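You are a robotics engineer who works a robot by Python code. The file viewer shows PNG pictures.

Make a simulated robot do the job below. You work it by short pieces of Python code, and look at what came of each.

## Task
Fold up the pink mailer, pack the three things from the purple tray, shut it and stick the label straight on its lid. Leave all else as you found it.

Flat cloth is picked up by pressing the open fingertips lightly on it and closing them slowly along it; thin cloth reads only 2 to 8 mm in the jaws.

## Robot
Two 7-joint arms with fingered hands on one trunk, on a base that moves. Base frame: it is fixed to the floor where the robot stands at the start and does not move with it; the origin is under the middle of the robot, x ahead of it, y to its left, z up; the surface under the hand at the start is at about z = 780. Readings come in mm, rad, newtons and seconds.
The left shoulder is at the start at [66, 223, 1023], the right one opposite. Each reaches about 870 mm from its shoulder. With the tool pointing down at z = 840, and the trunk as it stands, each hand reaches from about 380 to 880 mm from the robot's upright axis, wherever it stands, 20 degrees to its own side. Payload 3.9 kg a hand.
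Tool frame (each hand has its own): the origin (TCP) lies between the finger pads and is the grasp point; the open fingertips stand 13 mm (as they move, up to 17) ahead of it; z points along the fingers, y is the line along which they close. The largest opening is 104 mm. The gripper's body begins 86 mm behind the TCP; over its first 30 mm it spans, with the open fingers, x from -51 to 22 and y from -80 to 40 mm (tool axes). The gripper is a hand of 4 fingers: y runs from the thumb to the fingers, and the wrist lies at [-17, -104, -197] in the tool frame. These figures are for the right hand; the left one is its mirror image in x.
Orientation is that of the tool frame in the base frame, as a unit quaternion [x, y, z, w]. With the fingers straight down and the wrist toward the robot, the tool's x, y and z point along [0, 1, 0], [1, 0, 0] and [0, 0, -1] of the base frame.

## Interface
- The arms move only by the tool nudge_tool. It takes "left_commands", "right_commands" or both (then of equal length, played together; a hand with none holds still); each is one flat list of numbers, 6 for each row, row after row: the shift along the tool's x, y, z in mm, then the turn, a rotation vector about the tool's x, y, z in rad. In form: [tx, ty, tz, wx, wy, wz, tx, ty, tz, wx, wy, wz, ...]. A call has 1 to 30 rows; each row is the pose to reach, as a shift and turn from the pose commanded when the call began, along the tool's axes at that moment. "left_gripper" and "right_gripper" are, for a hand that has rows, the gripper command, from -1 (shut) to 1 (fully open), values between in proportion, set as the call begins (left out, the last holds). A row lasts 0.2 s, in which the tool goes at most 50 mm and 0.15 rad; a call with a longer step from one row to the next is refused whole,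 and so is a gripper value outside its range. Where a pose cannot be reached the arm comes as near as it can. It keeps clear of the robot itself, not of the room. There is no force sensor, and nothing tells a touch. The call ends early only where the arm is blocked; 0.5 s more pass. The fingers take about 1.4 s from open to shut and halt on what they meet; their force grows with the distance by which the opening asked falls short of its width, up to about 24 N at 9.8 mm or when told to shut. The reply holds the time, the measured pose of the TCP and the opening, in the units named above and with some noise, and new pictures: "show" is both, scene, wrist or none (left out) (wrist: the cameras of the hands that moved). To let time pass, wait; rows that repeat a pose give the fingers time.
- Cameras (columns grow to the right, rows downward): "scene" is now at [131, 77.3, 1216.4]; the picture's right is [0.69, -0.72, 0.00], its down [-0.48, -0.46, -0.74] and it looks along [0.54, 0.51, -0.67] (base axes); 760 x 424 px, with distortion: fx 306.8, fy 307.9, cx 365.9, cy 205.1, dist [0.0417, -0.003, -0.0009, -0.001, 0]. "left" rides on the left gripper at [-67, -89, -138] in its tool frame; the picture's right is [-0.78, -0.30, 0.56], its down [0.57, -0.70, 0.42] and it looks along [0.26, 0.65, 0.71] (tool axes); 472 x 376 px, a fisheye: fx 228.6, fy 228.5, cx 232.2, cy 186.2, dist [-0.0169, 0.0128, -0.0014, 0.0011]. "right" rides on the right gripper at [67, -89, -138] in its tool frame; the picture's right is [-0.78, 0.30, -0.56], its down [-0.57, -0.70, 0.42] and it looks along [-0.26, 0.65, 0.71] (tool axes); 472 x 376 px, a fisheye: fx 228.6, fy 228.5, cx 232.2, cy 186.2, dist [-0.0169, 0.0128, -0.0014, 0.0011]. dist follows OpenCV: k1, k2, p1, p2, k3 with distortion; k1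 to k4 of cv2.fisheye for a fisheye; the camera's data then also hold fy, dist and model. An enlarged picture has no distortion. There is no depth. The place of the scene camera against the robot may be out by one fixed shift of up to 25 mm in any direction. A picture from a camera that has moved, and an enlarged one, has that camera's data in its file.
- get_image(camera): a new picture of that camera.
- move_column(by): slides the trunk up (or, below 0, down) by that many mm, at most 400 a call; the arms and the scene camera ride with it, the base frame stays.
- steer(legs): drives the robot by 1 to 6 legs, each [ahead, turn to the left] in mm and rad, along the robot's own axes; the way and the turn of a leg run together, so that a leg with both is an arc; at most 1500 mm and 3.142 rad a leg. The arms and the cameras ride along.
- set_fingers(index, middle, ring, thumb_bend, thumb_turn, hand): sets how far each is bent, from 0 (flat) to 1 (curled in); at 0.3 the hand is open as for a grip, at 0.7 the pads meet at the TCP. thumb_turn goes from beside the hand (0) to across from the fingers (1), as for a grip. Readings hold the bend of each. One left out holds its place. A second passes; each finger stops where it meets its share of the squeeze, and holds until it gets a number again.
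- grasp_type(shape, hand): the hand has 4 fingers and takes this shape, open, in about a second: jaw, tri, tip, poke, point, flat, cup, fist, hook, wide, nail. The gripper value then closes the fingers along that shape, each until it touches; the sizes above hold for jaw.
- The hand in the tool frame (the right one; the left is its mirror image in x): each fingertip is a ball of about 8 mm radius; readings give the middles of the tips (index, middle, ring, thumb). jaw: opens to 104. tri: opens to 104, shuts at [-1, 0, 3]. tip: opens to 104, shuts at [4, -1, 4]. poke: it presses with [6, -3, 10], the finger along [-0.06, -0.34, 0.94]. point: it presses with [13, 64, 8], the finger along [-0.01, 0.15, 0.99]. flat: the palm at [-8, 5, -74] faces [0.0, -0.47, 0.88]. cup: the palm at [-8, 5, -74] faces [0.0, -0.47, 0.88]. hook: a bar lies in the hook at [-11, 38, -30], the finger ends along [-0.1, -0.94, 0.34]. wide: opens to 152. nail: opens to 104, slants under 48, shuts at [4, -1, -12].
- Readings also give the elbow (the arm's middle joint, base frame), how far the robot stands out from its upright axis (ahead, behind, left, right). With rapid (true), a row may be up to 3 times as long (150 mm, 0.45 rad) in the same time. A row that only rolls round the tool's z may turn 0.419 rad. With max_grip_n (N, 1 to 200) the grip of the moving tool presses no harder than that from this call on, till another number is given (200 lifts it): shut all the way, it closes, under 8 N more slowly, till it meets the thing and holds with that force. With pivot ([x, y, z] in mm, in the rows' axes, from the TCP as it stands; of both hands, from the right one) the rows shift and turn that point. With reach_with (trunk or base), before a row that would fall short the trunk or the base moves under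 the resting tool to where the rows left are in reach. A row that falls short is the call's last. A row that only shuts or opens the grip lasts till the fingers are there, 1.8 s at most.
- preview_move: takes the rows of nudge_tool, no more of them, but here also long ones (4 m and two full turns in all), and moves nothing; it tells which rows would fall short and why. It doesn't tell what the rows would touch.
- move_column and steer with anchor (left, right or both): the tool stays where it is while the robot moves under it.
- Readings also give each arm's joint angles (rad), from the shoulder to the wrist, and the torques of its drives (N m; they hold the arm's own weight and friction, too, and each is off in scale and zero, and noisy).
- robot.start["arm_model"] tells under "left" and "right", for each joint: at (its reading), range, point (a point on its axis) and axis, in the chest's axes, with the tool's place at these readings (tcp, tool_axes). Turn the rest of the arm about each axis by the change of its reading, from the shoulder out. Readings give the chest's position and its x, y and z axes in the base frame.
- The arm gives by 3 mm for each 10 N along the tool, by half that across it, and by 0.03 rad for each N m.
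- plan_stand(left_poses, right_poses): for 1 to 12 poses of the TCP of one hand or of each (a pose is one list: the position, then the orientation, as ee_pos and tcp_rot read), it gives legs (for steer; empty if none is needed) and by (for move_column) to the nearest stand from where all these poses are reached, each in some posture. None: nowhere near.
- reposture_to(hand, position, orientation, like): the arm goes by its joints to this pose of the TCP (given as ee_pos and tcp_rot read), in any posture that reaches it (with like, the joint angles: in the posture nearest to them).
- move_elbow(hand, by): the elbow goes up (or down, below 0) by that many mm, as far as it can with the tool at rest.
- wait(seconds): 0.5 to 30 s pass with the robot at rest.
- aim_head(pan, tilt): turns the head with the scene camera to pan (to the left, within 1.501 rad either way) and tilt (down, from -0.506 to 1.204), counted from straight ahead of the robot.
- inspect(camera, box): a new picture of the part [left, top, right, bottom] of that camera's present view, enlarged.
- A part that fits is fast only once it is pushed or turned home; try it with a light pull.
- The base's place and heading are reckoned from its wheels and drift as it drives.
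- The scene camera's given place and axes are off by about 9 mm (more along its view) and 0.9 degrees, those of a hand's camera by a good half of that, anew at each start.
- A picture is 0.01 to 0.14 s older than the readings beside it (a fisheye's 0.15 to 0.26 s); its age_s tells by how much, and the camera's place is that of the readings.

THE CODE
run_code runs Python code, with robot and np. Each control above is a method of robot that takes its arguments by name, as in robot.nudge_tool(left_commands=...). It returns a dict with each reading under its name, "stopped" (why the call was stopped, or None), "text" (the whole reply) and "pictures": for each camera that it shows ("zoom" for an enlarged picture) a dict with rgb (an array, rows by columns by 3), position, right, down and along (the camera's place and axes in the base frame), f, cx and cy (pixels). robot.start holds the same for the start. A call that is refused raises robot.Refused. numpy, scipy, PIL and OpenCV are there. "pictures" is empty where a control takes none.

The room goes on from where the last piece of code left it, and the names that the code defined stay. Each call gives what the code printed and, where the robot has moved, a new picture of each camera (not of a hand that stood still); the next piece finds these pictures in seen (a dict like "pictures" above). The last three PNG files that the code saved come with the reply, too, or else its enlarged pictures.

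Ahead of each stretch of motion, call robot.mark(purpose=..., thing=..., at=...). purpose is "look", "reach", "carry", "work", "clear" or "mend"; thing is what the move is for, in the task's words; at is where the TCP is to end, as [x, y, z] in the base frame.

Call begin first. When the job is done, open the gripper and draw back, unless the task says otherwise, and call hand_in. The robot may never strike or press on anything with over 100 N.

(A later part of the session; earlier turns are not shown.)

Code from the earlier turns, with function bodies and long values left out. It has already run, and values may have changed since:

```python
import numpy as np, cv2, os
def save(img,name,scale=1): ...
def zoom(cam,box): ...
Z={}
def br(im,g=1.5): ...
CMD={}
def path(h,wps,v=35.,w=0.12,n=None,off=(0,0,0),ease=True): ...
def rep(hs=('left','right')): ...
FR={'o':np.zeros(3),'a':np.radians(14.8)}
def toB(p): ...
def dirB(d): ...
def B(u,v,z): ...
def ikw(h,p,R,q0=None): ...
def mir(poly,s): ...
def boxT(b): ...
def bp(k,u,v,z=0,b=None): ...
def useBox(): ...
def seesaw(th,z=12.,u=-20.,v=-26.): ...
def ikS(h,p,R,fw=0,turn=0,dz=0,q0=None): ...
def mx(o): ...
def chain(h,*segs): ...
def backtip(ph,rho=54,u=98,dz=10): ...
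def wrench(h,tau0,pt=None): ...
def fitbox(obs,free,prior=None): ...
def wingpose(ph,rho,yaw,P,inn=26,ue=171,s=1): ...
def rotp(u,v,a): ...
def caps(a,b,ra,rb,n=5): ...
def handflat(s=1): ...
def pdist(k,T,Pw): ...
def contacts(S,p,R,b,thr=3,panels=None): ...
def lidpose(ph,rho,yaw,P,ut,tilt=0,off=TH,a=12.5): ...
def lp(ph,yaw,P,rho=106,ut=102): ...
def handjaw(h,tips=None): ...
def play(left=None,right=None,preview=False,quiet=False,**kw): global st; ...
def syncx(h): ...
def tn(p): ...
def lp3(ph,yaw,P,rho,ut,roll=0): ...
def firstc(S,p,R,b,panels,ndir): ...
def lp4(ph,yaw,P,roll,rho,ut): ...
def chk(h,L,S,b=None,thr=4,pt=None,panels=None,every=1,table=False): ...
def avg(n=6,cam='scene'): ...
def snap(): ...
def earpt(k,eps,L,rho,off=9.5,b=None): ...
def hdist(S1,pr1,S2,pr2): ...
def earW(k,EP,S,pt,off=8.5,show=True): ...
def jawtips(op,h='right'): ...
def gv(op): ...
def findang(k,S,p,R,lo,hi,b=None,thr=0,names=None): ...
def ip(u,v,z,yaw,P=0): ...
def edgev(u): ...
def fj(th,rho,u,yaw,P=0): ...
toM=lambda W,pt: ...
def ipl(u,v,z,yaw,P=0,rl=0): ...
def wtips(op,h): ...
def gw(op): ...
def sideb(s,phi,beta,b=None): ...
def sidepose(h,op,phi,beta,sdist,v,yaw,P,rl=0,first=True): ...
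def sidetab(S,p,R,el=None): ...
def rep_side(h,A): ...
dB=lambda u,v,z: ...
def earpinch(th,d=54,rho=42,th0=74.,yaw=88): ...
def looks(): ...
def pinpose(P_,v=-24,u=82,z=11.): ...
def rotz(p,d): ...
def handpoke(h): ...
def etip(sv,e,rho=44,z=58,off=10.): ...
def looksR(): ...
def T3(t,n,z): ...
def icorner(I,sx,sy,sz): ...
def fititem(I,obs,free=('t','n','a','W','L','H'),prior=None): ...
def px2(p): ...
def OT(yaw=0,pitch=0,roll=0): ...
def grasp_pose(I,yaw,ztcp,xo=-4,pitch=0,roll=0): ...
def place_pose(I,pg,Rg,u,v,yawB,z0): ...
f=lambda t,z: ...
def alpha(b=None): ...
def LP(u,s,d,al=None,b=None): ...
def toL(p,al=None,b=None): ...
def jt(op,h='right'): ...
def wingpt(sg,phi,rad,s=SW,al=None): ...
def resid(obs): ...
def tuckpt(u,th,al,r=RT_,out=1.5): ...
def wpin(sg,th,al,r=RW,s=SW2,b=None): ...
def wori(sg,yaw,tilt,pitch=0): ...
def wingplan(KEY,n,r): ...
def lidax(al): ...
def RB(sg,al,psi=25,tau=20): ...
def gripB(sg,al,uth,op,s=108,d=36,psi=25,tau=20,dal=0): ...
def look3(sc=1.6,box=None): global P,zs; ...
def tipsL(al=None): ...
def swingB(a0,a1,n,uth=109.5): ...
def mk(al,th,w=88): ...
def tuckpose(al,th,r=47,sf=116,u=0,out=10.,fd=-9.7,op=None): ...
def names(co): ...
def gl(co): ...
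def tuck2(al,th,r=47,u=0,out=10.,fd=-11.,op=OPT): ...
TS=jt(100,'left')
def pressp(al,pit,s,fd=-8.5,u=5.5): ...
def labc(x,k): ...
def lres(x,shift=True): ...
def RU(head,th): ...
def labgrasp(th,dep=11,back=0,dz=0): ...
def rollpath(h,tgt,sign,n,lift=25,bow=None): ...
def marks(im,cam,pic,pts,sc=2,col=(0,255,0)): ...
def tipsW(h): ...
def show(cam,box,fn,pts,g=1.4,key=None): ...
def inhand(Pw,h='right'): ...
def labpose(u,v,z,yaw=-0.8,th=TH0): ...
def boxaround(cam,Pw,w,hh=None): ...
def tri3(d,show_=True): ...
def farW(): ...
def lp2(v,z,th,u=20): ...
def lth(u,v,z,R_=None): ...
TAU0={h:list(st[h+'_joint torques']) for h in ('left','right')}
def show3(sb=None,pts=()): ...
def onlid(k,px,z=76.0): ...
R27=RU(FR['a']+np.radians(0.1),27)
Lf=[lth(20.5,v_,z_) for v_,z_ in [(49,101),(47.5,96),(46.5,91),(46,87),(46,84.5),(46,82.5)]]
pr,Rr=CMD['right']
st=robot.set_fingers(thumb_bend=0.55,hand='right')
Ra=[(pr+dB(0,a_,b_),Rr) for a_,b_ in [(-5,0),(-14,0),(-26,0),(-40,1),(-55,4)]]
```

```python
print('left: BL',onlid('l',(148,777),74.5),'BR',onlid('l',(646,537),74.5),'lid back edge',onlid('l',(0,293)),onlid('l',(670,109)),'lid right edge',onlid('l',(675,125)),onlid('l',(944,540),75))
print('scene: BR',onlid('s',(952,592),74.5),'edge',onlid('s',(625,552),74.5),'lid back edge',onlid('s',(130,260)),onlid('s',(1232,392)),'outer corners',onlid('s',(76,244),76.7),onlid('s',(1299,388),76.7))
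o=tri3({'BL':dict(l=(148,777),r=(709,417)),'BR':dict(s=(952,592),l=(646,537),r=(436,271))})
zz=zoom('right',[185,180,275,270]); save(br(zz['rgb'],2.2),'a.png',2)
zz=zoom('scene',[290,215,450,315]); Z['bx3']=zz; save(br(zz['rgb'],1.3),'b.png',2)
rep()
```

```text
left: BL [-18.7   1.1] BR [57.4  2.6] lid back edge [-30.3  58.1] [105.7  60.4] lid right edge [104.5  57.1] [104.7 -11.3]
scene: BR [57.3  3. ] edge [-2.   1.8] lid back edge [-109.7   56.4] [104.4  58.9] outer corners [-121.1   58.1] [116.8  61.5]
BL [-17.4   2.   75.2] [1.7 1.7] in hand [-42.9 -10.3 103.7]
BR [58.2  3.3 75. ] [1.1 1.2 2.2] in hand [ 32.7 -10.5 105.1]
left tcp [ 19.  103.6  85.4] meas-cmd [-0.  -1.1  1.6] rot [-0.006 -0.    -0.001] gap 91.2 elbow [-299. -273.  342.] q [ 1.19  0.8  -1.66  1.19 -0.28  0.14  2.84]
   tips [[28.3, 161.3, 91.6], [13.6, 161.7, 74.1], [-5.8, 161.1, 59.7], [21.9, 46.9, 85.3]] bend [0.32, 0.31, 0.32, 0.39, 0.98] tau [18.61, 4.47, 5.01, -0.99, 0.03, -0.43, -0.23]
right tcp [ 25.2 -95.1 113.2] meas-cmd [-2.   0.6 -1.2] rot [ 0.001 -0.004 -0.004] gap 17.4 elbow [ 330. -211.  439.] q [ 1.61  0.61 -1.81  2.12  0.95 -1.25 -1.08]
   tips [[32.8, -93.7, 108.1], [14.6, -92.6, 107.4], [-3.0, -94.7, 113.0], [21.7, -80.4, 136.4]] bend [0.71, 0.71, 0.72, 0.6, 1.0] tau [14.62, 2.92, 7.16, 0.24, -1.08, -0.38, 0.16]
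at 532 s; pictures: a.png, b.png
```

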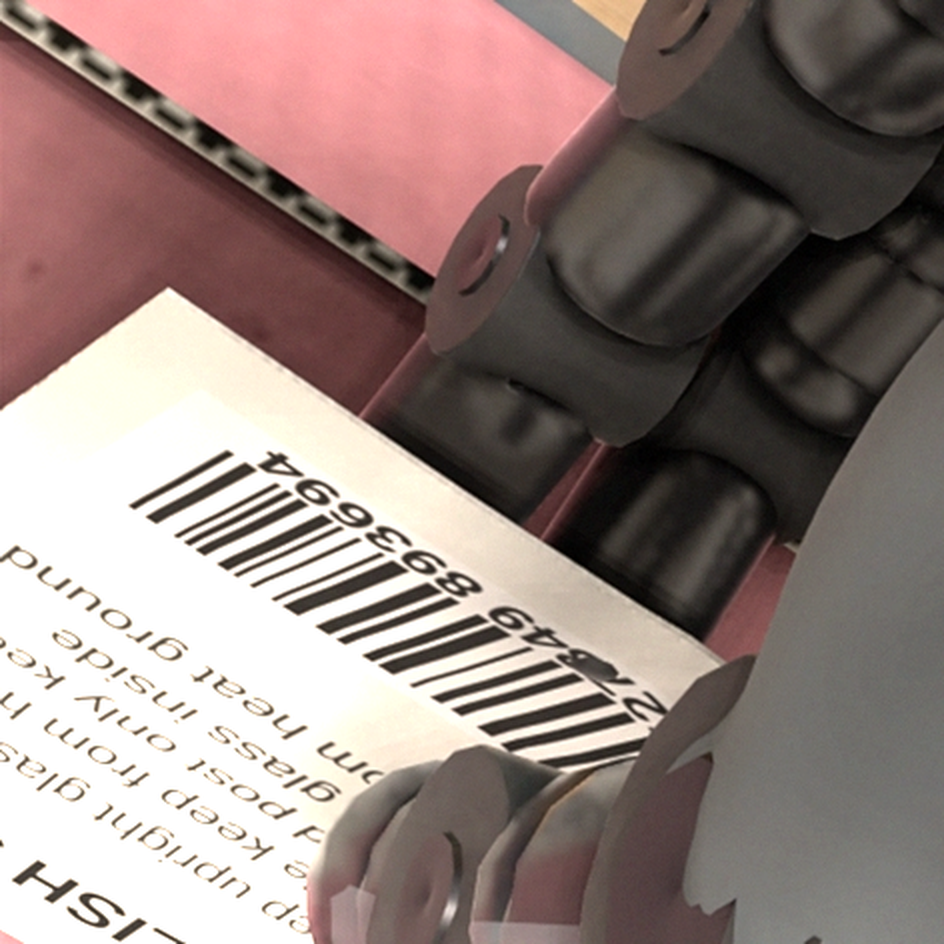

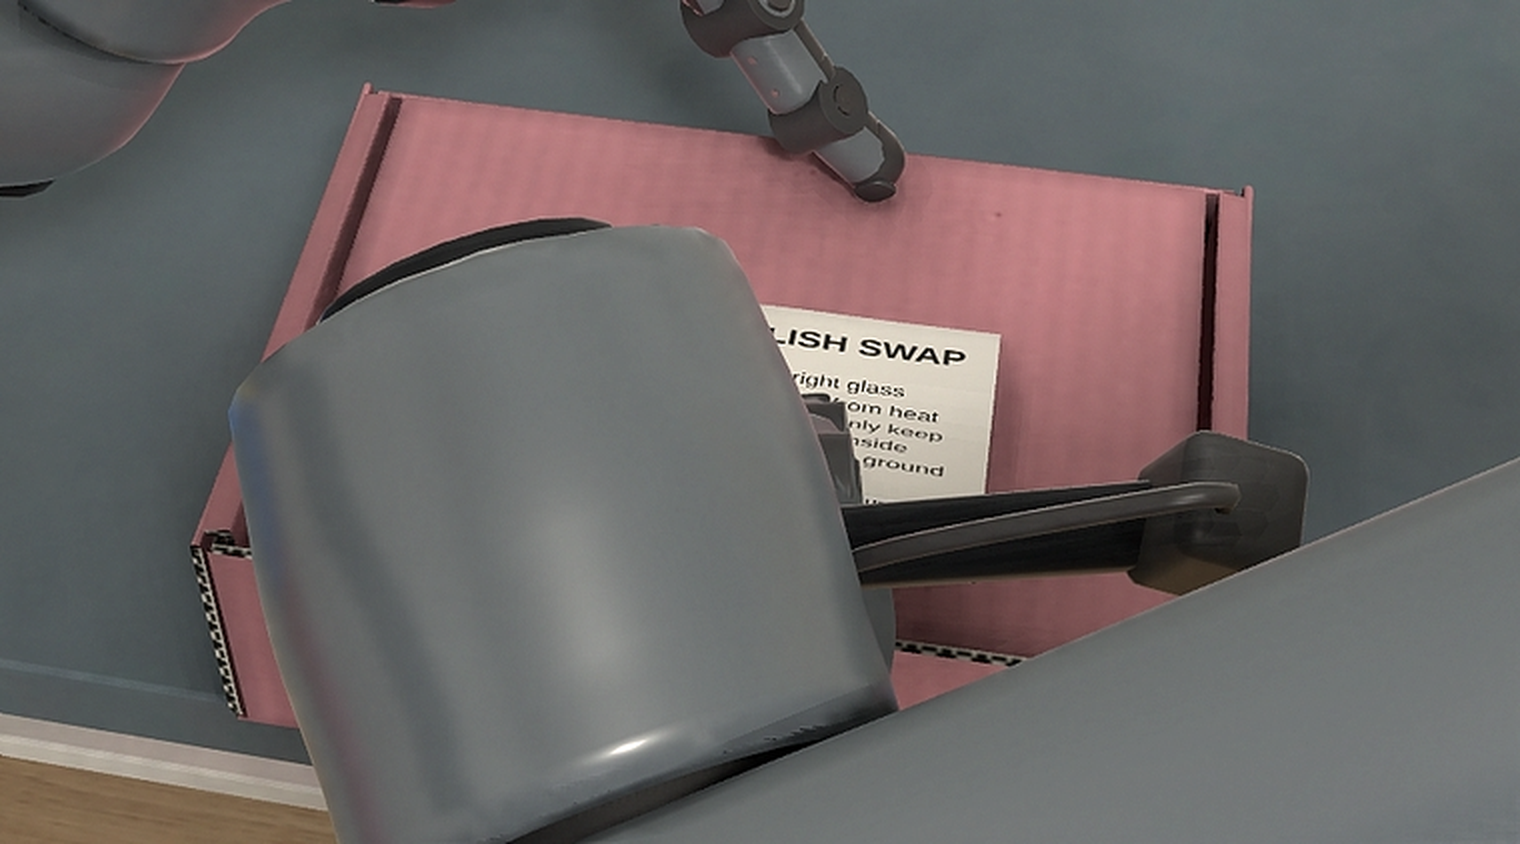

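```python
obs=[('scene',Z['bx3'],2,{('F',-115.6,-74.3,-1.5):(243,717),('F',-115.6,-146.4,-1.5):(211,553),('oL',-191.8,75.8,-1.5):(365,85),('oR',191.8,75.8,-1.5):(1253,188),('oL',-191.8,-75.3,-1.5):(191,544),('lid',-107.8,148,-1.5):(400,96),('lid',107.8,148,-1.5):(1207,191)})]
fitbox(obs,['x','y','a']); resid(obs); useBox()
print('front corners',tn(bp('F',-115.6,-74.3)),tn(bp('F',115.6,-74.3)))
TG=[B(-18.4,58.5,76.),B(58.4,58.5,76.),B(58.4,-58.5,73.2),B(-18.4,-58.5,73.2)]
print('left: BL',onlid('l',(148,777),74.5),'BR',onlid('l',(646,537),74.5),'lid back edge',onlid('l',(0,293)),onlid('l',(670,109)),'lid right edge',onlid('l',(675,125)),onlid('l',(944,540),75))
rep()
TM=np.array([-10.6,4.0,4.5])
def rtip(u,v,z,th,yaw=None):
    R_=RU(FR['a']+np.radians(YW if yaw is None else yaw),th); return (B(u,v,z)-R_@TM,R_)
pr,Rr=CMD['right']; YW=np.degrees(np.arctan2(dirB(Rr[:,0])[1],dirB(Rr[:,0])[0])); print('yaw',YW,'tip cmd',toB(pr+Rr@TM))
for th in (27,40,50,60):
    x=rtip(16,-43,96,th); q,e,er,el=ikw('right',*x)
    print(th,round(e,1),np.round(q,2),hdist(handjaw('right',st['right_fingertips']),x,handjaw('left',TS),lth(20,46,84)),hdist(handjaw('right',st['right_fingertips']),x,handjaw('left',TS),lth(20,15,84)))
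```

```text
{'x': 296.8, 'y': 386.3, 'a': 15.2} origin in frame [ -1.3 -16. ] rms 0.78
scene {('F', -115.6, -74.3, -1.5): [3, 6], ('F', -115.6, -146.4, -1.5): [-6, 2], ('oL', -191.8, 75.8, -1.5): [1, -3], ('oR', 191.8, 75.8, -1.5): [0, 0], ('oL', -191.8, -75.3, -1.5): [-2, 0], ('lid', -107.8, 148, -1.5): [4, -4], ('lid', 107.8, 148, -1.5): [1, -3]}
front corners [-413.392  309.877] [-182.199  311.719]
left: BL [-17.2  17.3] BR [58.9 17.9] lid back edge [-28.1  74.5] [107.9  75.1] lid right edge [106.7  71.8] [106.1   3.5]
left tcp [ 21.7 119.4  85.4] meas-cmd [-0.1 -1.1  1.6] rot [-0.006  0.    -0.001] gap 91.2 elbow [-301. -254.  342.] q [ 1.19  0.8  -1.66  1.19 -0.28  0.14  2.84]
   tips [[31.7, 176.9, 91.6], [17.1, 177.5, 74.1], [-2.3, 177.2, 59.7], [24.0, 62.6, 85.3]] bend [0.32, 0.31, 0.32, 0.39, 0.98] tau [18.61, 4.47, 5.01, -0.99, 0.03, -0.43, -0.23]
right tcp [ 25.6 -79.4 113.2] meas-cmd [-2.   0.6 -1.2] rot [ 0.001 -0.004 -0.004] gap 17.4 elbow [ 329. -199.  439.] q [ 1.61  0.61 -1.81  2.12  0.95 -1.25 -1.08]
   tips [[33.2, -78.1, 108.1], [15.0, -76.8, 107.4], [-2.6, -78.7, 113.0], [22.3, -64.6, 136.4]] bend [0.71, 0.71, 0.72, 0.6, 1.0] tau [14.62, 2.92, 7.16, 0.24, -1.08, -0.38, 0.16]
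yaw -0.5824408206189475 tip cmd [ 16.954 -77.735 108.775]
27 0.0 [ 1.41  0.61 -1.66  1.99  0.87 -1.32 -1.26] (64, 'thumb', 'thumb') (36, 'thumb', 'thumb')
40 0.0 [ 1.47  0.61 -1.6   1.9   1.22 -1.27 -1.44] (57, 'thumb', 'thumb') (29, 'thumb', 'thumb')
50 0.0 [ 1.49  0.59 -1.54  1.79  1.47 -1.29 -1.6 ] (45, 'flange', 'cam') (19, 'flange', 'cam')
60 0.0 [ 1.48  0.55 -1.47  1.63  1.67 -1.38 -1.76] (24, 'flange', 'cam') (2, 'flange', 'cam')
at 532 s; pictures: none, as the robot has not moved
```

```python
Ra=[rtip(16.5,v_,z_,t_) for v_,z_,t_ in [(-76,108.5,27.5),(-71,107.5,29),(-64,105.5,31.5),(-57,103,34),(-52,101,36),(-49.5,100,37)]]
Lf=[lth(u_,v_,z_) for u_,v_,z_ in [(23,61,90),(22,57,98),(21,52,102),(20,48,102),(20,47,102),(20,47,102)]]
robot.mark(purpose='mend',thing="the label",at=[float(x) for x in rtip(16.5,-41,96,40)[0]])
r=play(left=Lf,right=Ra)
TAU0['left']=list(st['left_joint torques'])
show3()
```

```text
rows 6 took 5.1
left tcp [ 18.3 105.4 103.1] meas-cmd [-0.9 -0.4 -0.2] rot [-0.004 -0.     0.   ] gap 93.9 elbow [-317. -259.  370.] q [ 1.26  0.89 -1.74  1.36 -0.1   0.06  2.71]
   tips [[28.3, 162.9, 109.4], [13.6, 163.6, 91.9], [-5.7, 163.2, 77.5], [19.6, 46.3, 102.0]] bend [0.32, 0.31, 0.32, 0.36, 0.98] tau [20.11, 4.23, 6.17, -0.98, 0.14, -0.14, 0.04]
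right tcp [ 26.7 -50.2 106.1] meas-cmd [-0.3  0.6  0.2] rot [-0.001 -0.004 -0.001] gap 17.5 elbow [ 329. -200.  440.] q [ 1.62  0.62 -1.74  1.96  1.23 -1.17 -1.33]
   tips [[34.4, -49.8, 100.8], [16.2, -48.7, 100.0], [-1.5, -49.6, 105.9], [23.5, -31.6, 126.4]] bend [0.71, 0.71, 0.72, 0.6, 1.0] tau [14.61, 3.92, 7.53, -1.03, -1.03, -0.14, 0.1]
at 534 s; pictures: scene, right, left, a.png, b.png, c.png
```

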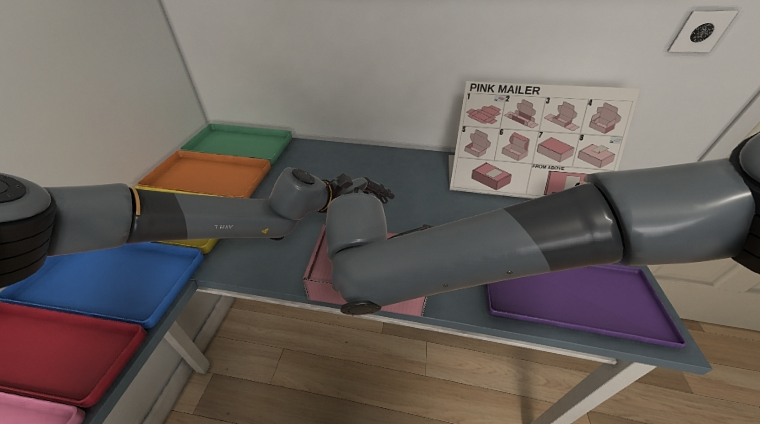

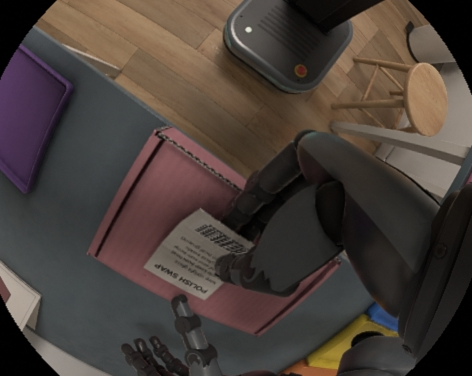

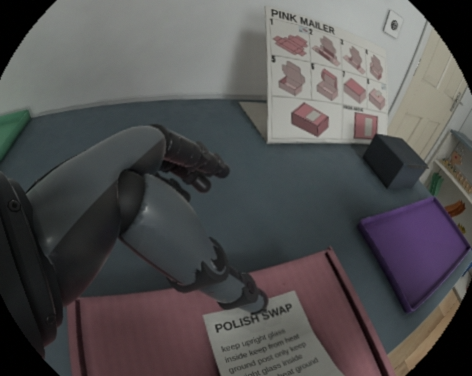

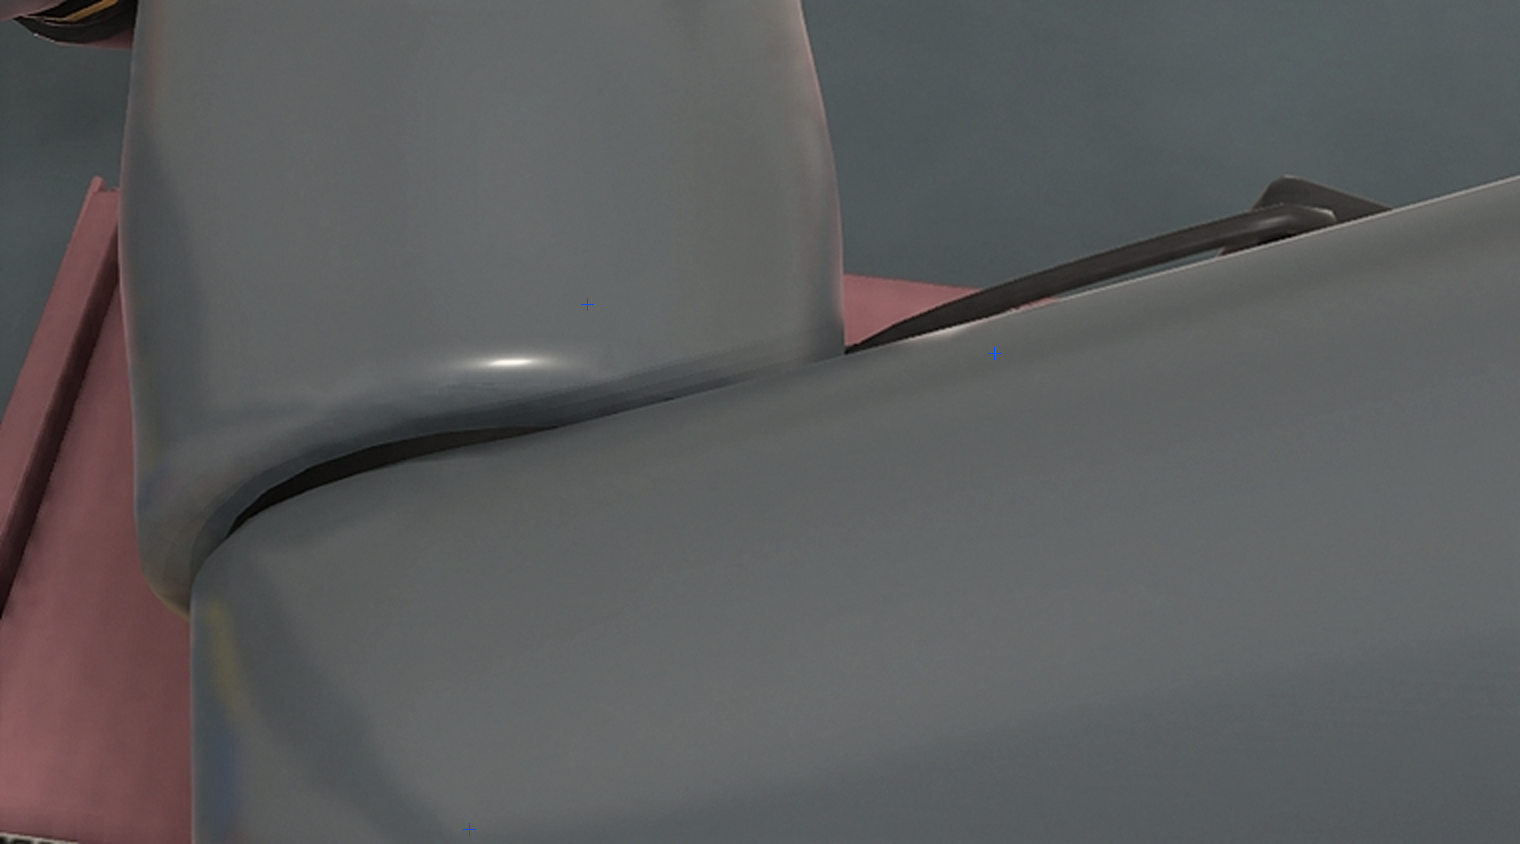

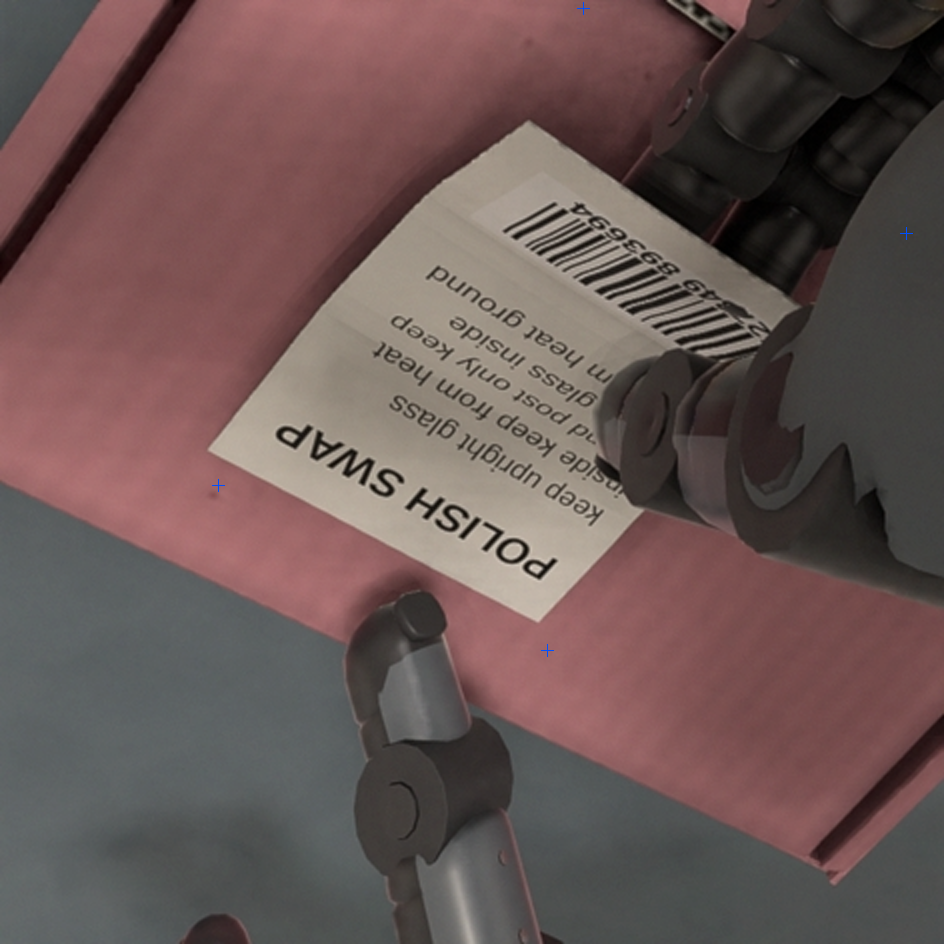

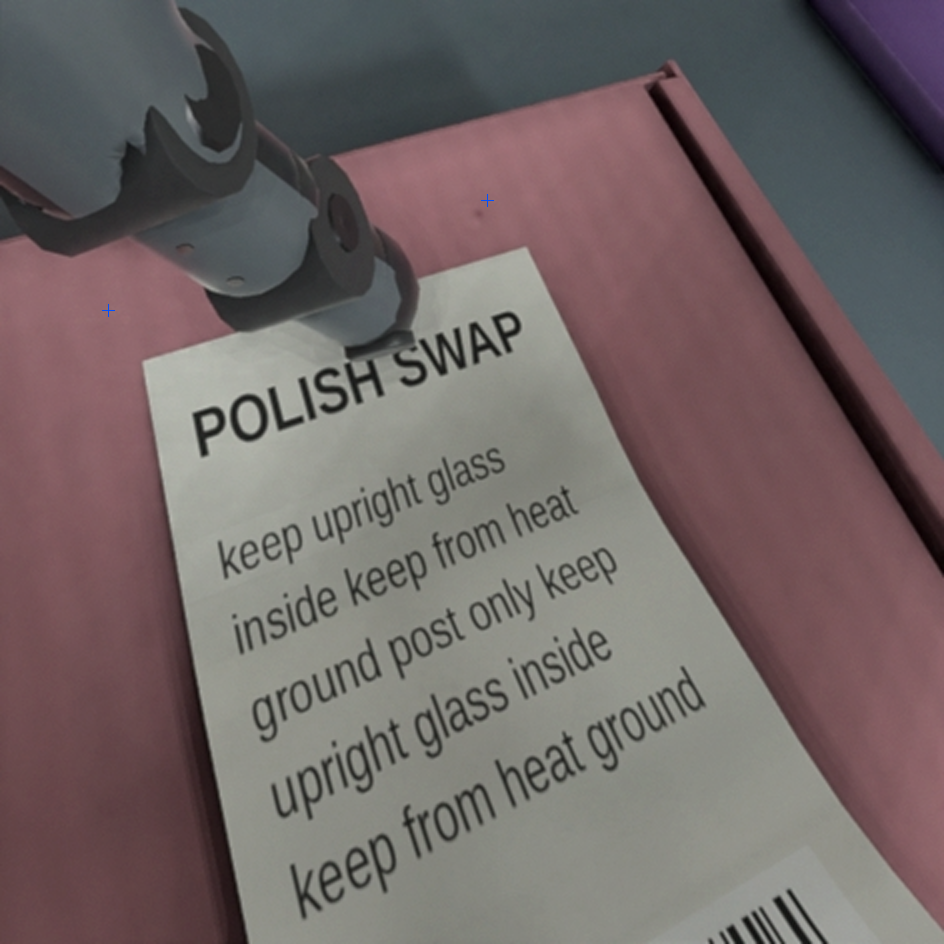

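```python
print('left: BL',onlid('l',(142,361),75.5),'BR',onlid('l',(527,247),75.5),'L edge',onlid('l',(178,570),75),'R edge',onlid('l',(635,480),75),'lid back edge',onlid('l',(0,240)),onlid('l',(340,155)),onlid('l',(640,77)),'lid right edge',onlid('l',(645,87)),onlid('l',(944,535),75))
print('right: BL',onlid('r',(539,622),75.5),'BR',onlid('r',(208,451),75.5),'lid back edge',onlid('r',(0,483)),onlid('r',(805,862)),'lid right',onlid('r',(0,288),75.5),onlid('r',(193,0),74.5))
```

```text
left: BL [-14.2  49.5] BR [62.4 48.4] L edge [-14.4  21.7] R edge [62.2 10.4] lid back edge [-35.1  74.7] [32.  74.4] [108.6  74.8] lid right edge [108.3  72.3] [111.6 -11.9]
right: BL [-12.9  53.9] BR [63.8 53.4] lid back edge [91.4 79.5] [-106.5   78.6] lid right [110.9  43. ] [111.7 -21.9]
at 534 s; pictures: none, as the robot has not moved
```

```python
YW+=0.6
Ra=[rtip(u_,v_,z_,t_) for u_,v_,z_,t_ in [(15.3,-47.5,99.3,37.7),(14.2,-44.5,98,38.8),(13.6,-42,97,39.6),(13.6,-41,96.5,40)]]
Lf=[lth(20.5,v_,z_) for v_,z_ in [(45.5,100),(43.5,96),(42.5,92),(42,90)]]
r=play(left=Lf,right=Ra)
TAU0['left']=list(st['left_joint torques'])
def show2(pts=()):
    for cam,box,fn,g_ in [('right',boxaround('right',B(25,0,80),80),'b.png',1.3),('left',boxaround('left',B(25,25,80),85),'c.png',1.2)]:
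        z_=zoom(cam,box); Z[cam[0]]=z_; im=cv2.resize(br(z_['rgb'],g_),None,fx=2,fy=2,interpolation=cv2.INTER_CUBIC)
        marks(im,cam,z_,pts); marks(im,cam,z_,TG,col=(0,80,255)); save(im,fn)
show2()
```

```text
rows 4 took 1.2
left tcp [ 16.9 100.2  91.1] meas-cmd [-2.8 -0.6 -0.2] rot [-0.004 -0.     0.   ] gap 93.9 elbow [-320. -261.  360.] q [ 1.22  0.89 -1.71  1.36 -0.11  0.04  2.69]
   tips [[26.8, 157.7, 97.4], [12.2, 158.3, 79.9], [-7.2, 158.0, 65.5], [18.2, 41.1, 90.0]] bend [0.32, 0.31, 0.32, 0.36, 0.98] tau [19.31, 4.68, 6.31, -0.13, 0.08, -0.15, -0.05]
right tcp [ 23.2 -41.9 100.8] meas-cmd [-1.  -0.  -1.7] rot [ 0.001 -0.006 -0.003] gap 17.5 elbow [ 324. -199.  441.] q [ 1.61  0.6  -1.71  1.9   1.31 -1.16 -1.41]
   tips [[30.8, -41.7, 95.5], [12.6, -40.8, 94.6], [-5.0, -41.5, 100.5], [19.7, -22.3, 120.1]] bend [0.71, 0.71, 0.72, 0.6, 1.0] tau [14.9, 3.79, 8.6, -0.46, -1.09, 0.02, 0.14]
at 535 s; pictures: scene, right, left, b.png, c.png
```

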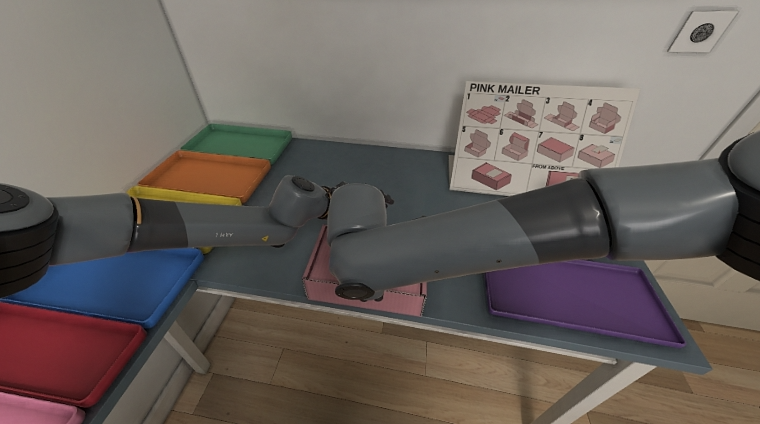

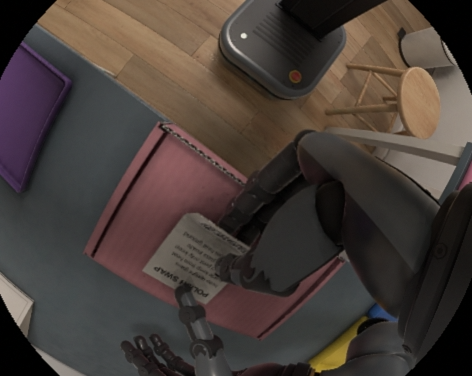

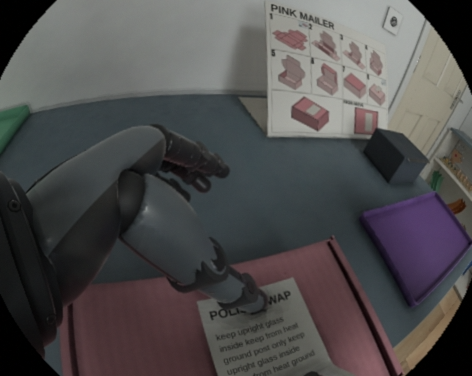

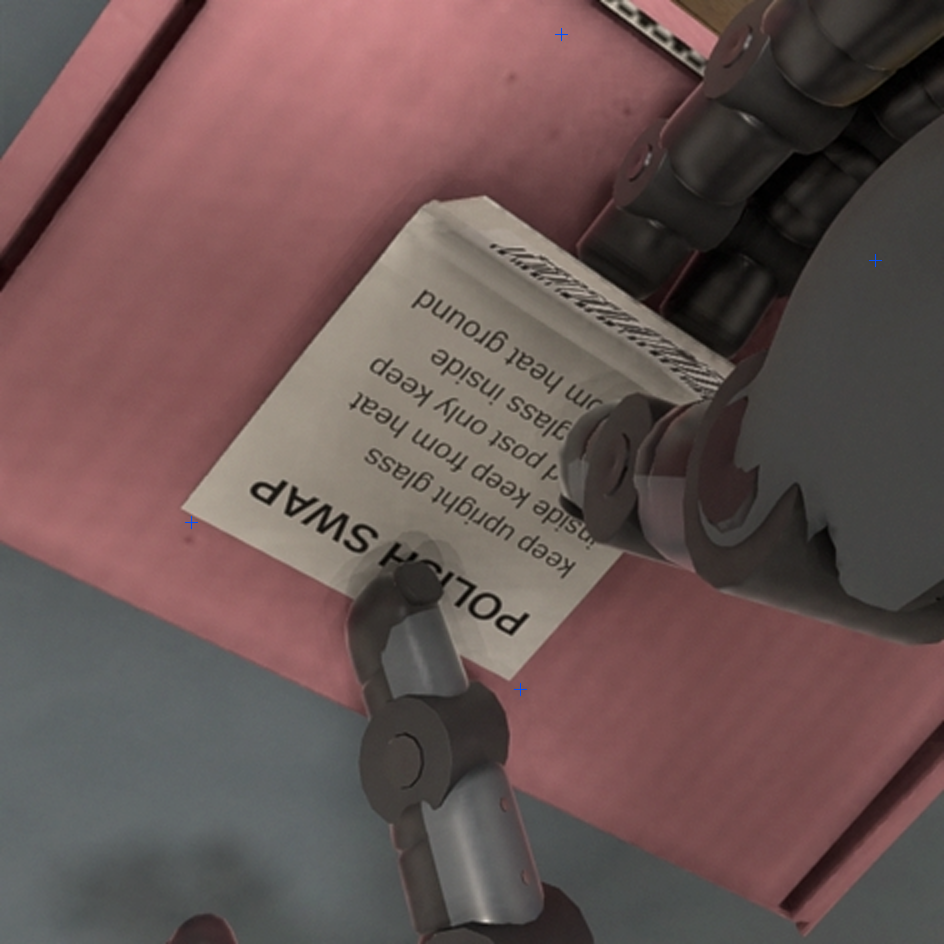

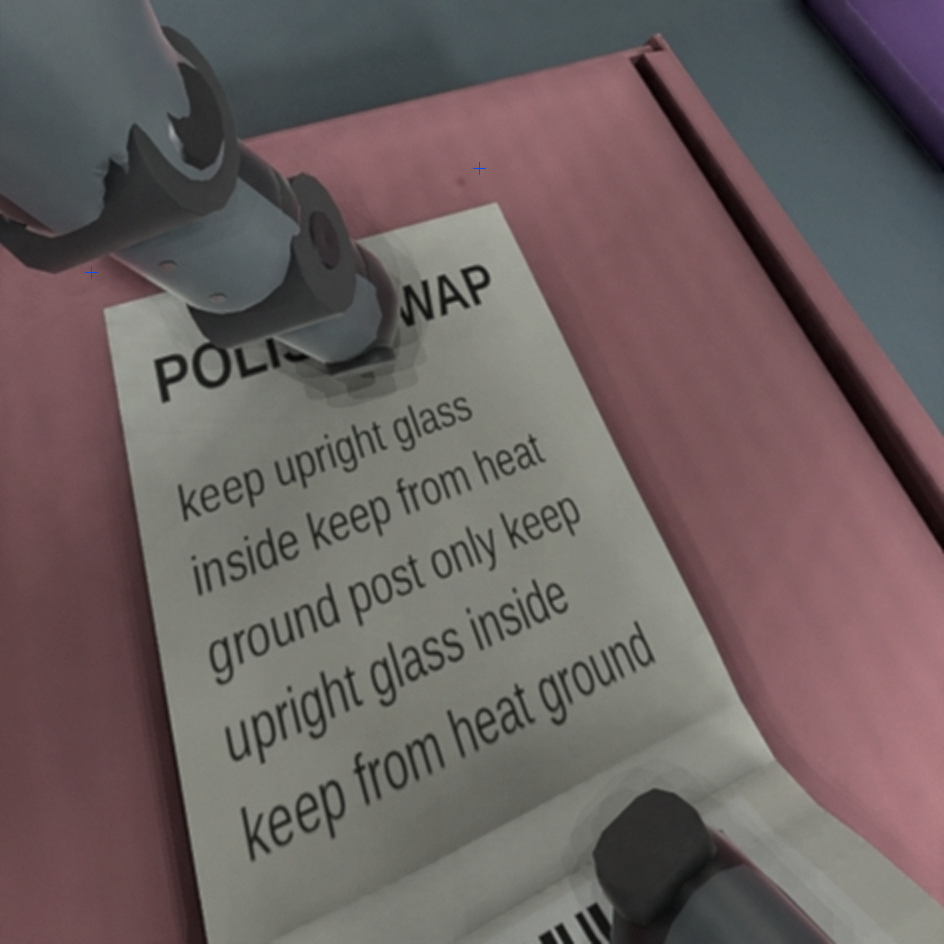

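```python
print('left: BL',onlid('l',(104,309),75.5),'BR',onlid('l',(497,203),75.5),'L edge',onlid('l',(205,940),74),'R edge',onlid('l',(735,690),74),'lid back edge',onlid('l',(245,137)),onlid('l',(625,51)),'lid right edge',onlid('l',(630,60)),onlid('l',(944,548),75))
print('right: BL',onlid('r',(510,680),75.5),'BR',onlid('r',(181,510),75.5),'R edge',onlid('r',(415,213),74),'lid back edge',onlid('r',(0,543)),onlid('r',(785,910)))
zz=zoom('right',[170,185,270,285]); Z['r2']=zz; im=cv2.resize(br(zz['rgb'],1.8),None,fx=2,fy=2,interpolation=cv2.INTER_CUBIC); save(marks(im,'right',zz,tipsW('right')),'a.png')
zz=zoom('left',[250,330,400,376]); Z['l2']=zz; im=cv2.resize(br(zz['rgb'],1.4),None,fx=2,fy=2,interpolation=cv2.INTER_CUBIC); save(marks(im,'left',zz,tipsW('right')),'b.png')
```

```text
left: BL [-17.3  52.5] BR [58.8 51.5] L edge [-18.2 -15.4] R edge [ 59.6 -18.4] lid back edge [14.5 75.3] [106.1  74.8] lid right edge [105.9  72.5] [105.  -15.8]
right: BL [-15.5  58. ] BR [61.2 57.6] R edge [ 59.9 -16.2] lid back edge [84.5 80.4] [-109.2   78.4]
at 535 s; pictures: a.png, b.png
```

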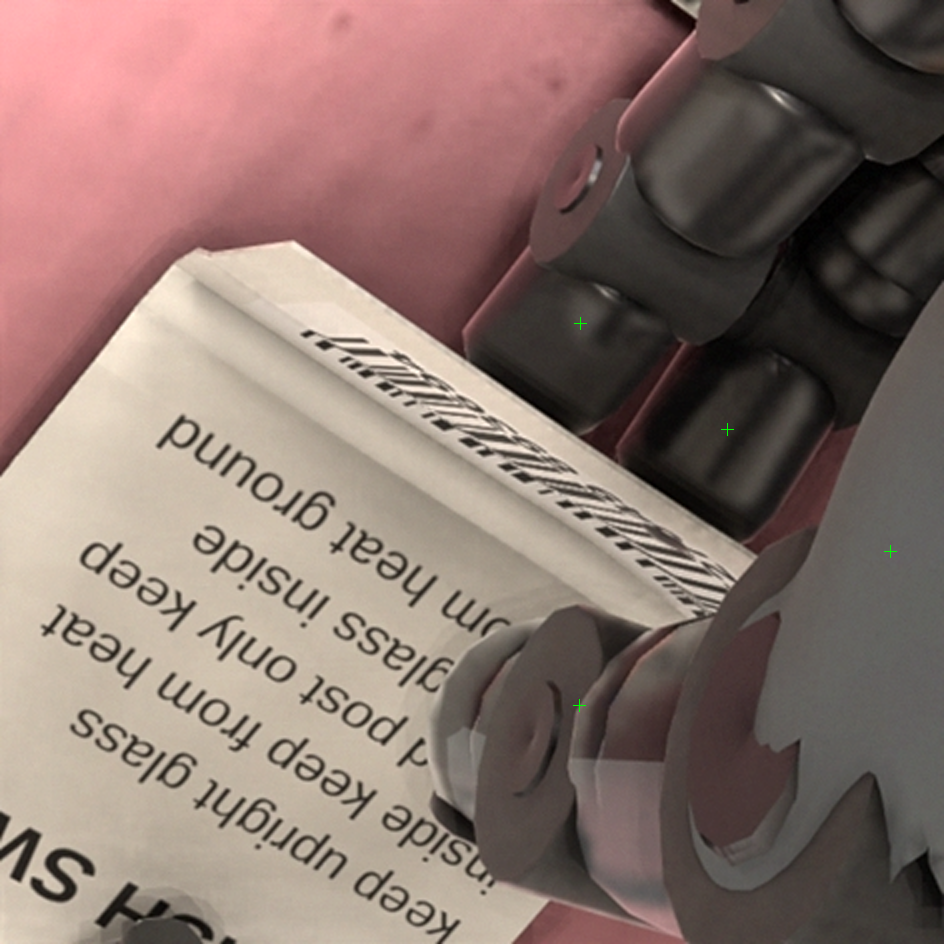

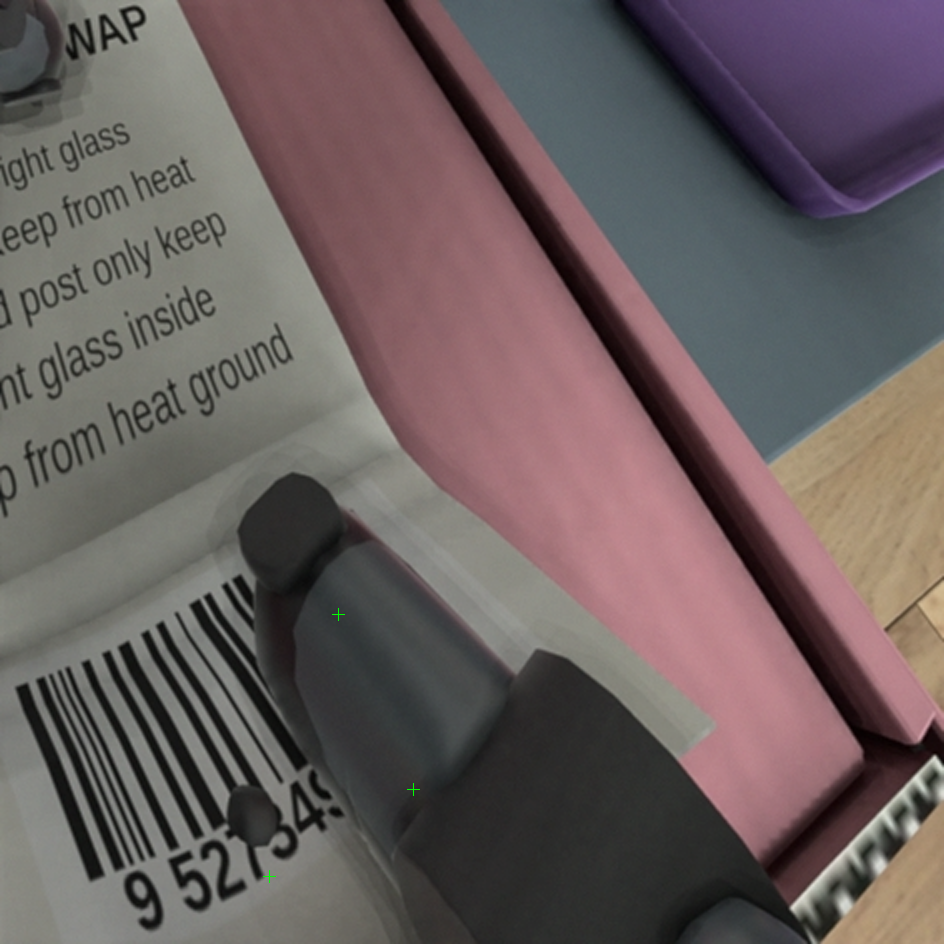

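```python
Ra=[rtip(13.6,v_,z_,40) for v_,z_ in [(-39.5,98.5),(-36.5,100.5),(-33.5,101)]]
r=play(right=Ra)
show2()
```

```text
rows 3 took 0.8
right tcp [ 24.  -34.1 106.4] meas-cmd [-0.2  0.3 -0.6] rot [ 0.    -0.006 -0.001] gap 17.5 elbow [ 324. -199.  442.] q [ 1.62  0.6  -1.7   1.88  1.33 -1.17 -1.44]
   tips [[31.6, -33.9, 101.1], [13.4, -33.0, 100.2], [-4.2, -33.8, 106.1], [20.5, -14.5, 125.7]] bend [0.71, 0.71, 0.72, 0.6, 1.0] tau [14.62, 4.42, 7.93, -1.02, -0.95, -0.1, 0.02]
at 536 s; pictures: scene, right, b.png, c.png
```

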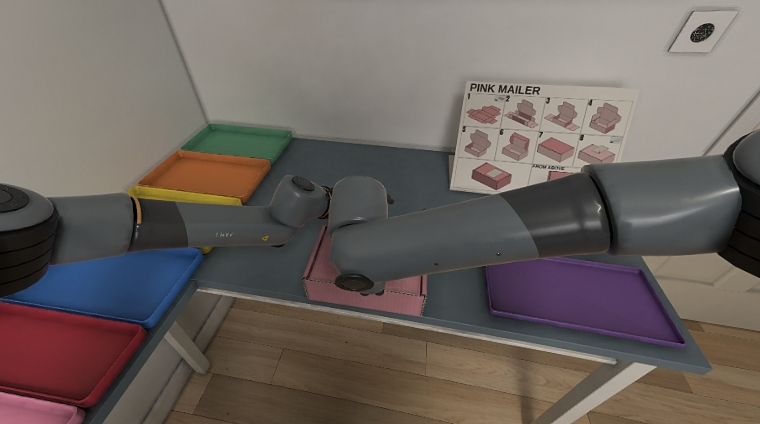

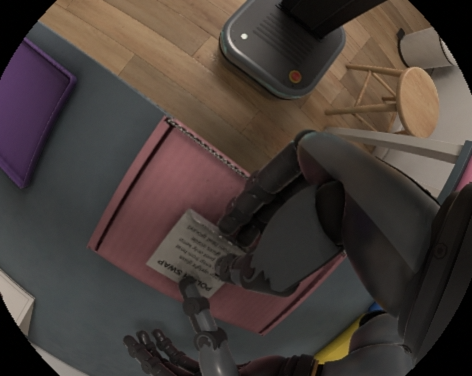

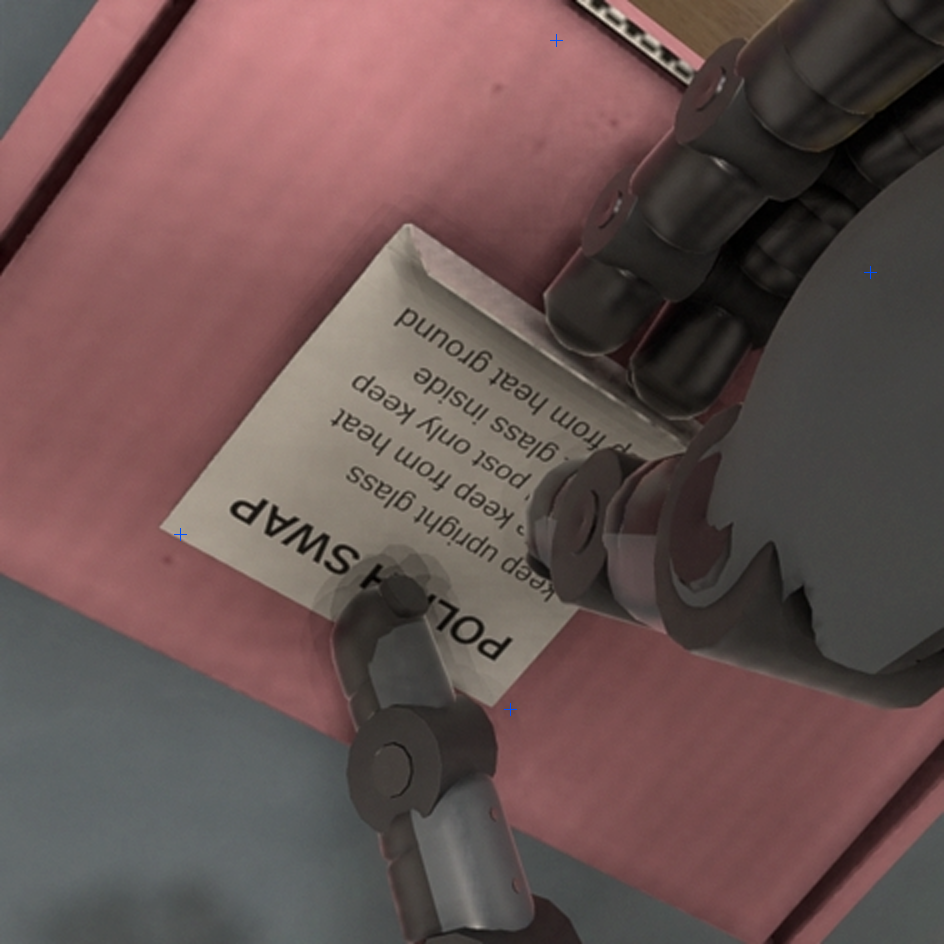

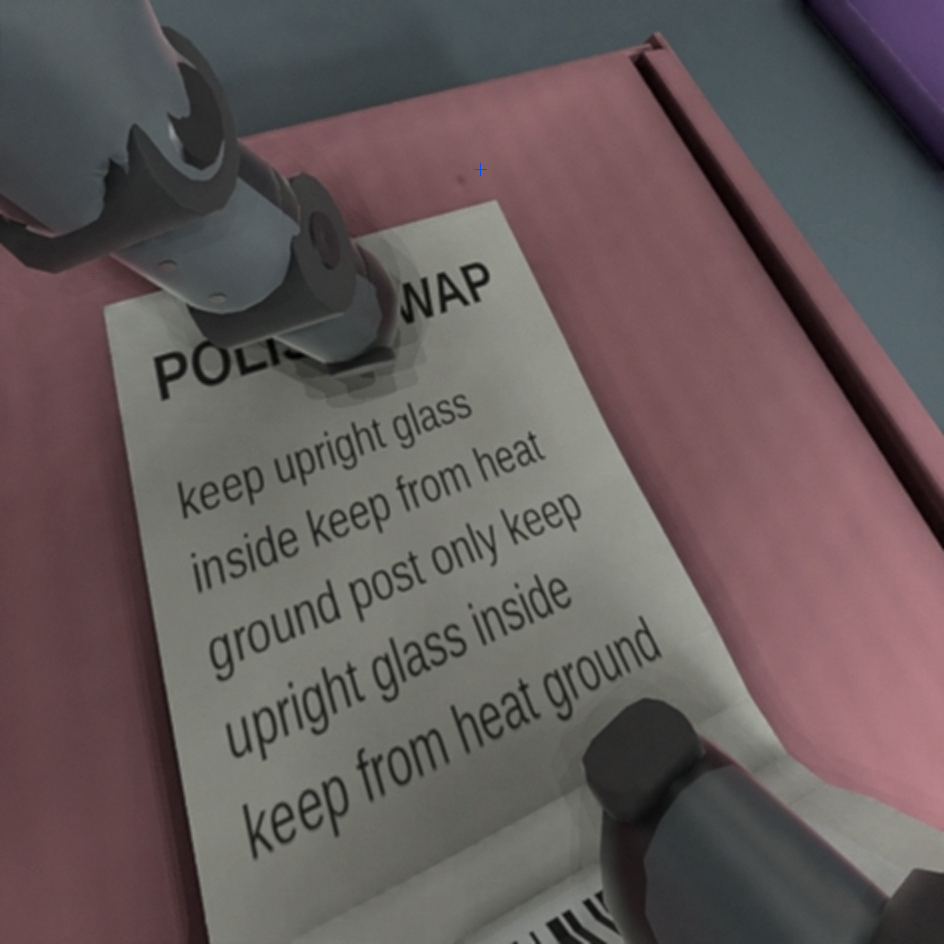

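```python
Ra=[rtip(13.6,v_,z_,40) for v_,z_ in [(-37,99),(-41,96),(-43,94.5)]]
Lf=[lth(22,v_,z_) for v_,z_ in [(41,88.5),(40,86.5),(39.5,84.5),(39.5,82),(39.5,80),(39.5,78.5)]]
robot.mark(purpose='work',thing="the label",at=[float(x) for x in Lf[-1][0]])
r=play(left=Lf,right=Ra)
print(wrench('left',TAU0['left']),st['left_fingertips'][3])
show2()
```

```text
rows 6 took 1.7
left tcp [20.7 96.9 82.9] meas-cmd [-0.5 -1.4  3.1] rot [-0.01  -0.    -0.004] gap 93.0 elbow [-319. -260.  354.] q [ 1.2   0.87 -1.7   1.35 -0.11  0.05  2.68]
   tips [[30.9, 154.4, 88.9], [16.2, 155.0, 71.4], [-3.1, 154.7, 57.0], [21.5, 36.9, 84.5]] bend [0.32, 0.31, 0.32, 0.36, 0.97] tau [17.38, 3.78, 4.55, 0.29, -0.25, -0.14, -0.23]
right tcp [ 23.9 -44.2 100.2] meas-cmd [-0.3 -0.3 -0.3] rot [ 0.    -0.006 -0.001] gap 17.3 elbow [ 323. -199.  436.] q [ 1.61  0.6  -1.71  1.9   1.3  -1.17 -1.41]
   tips [[31.6, -43.9, 94.9], [13.4, -43.0, 94.0], [-4.3, -43.8, 99.9], [20.4, -24.6, 119.5]] bend [0.71, 0.71, 0.72, 0.6, 1.0] tau [14.94, 3.52, 7.26, -0.85, -1.0, -0.09, 0.13]
[ 0.8 -0.3 -3.5] [-1.5, -60.0, 0.0]
at 537 s; pictures: scene, right, left, b.png, c.png
```

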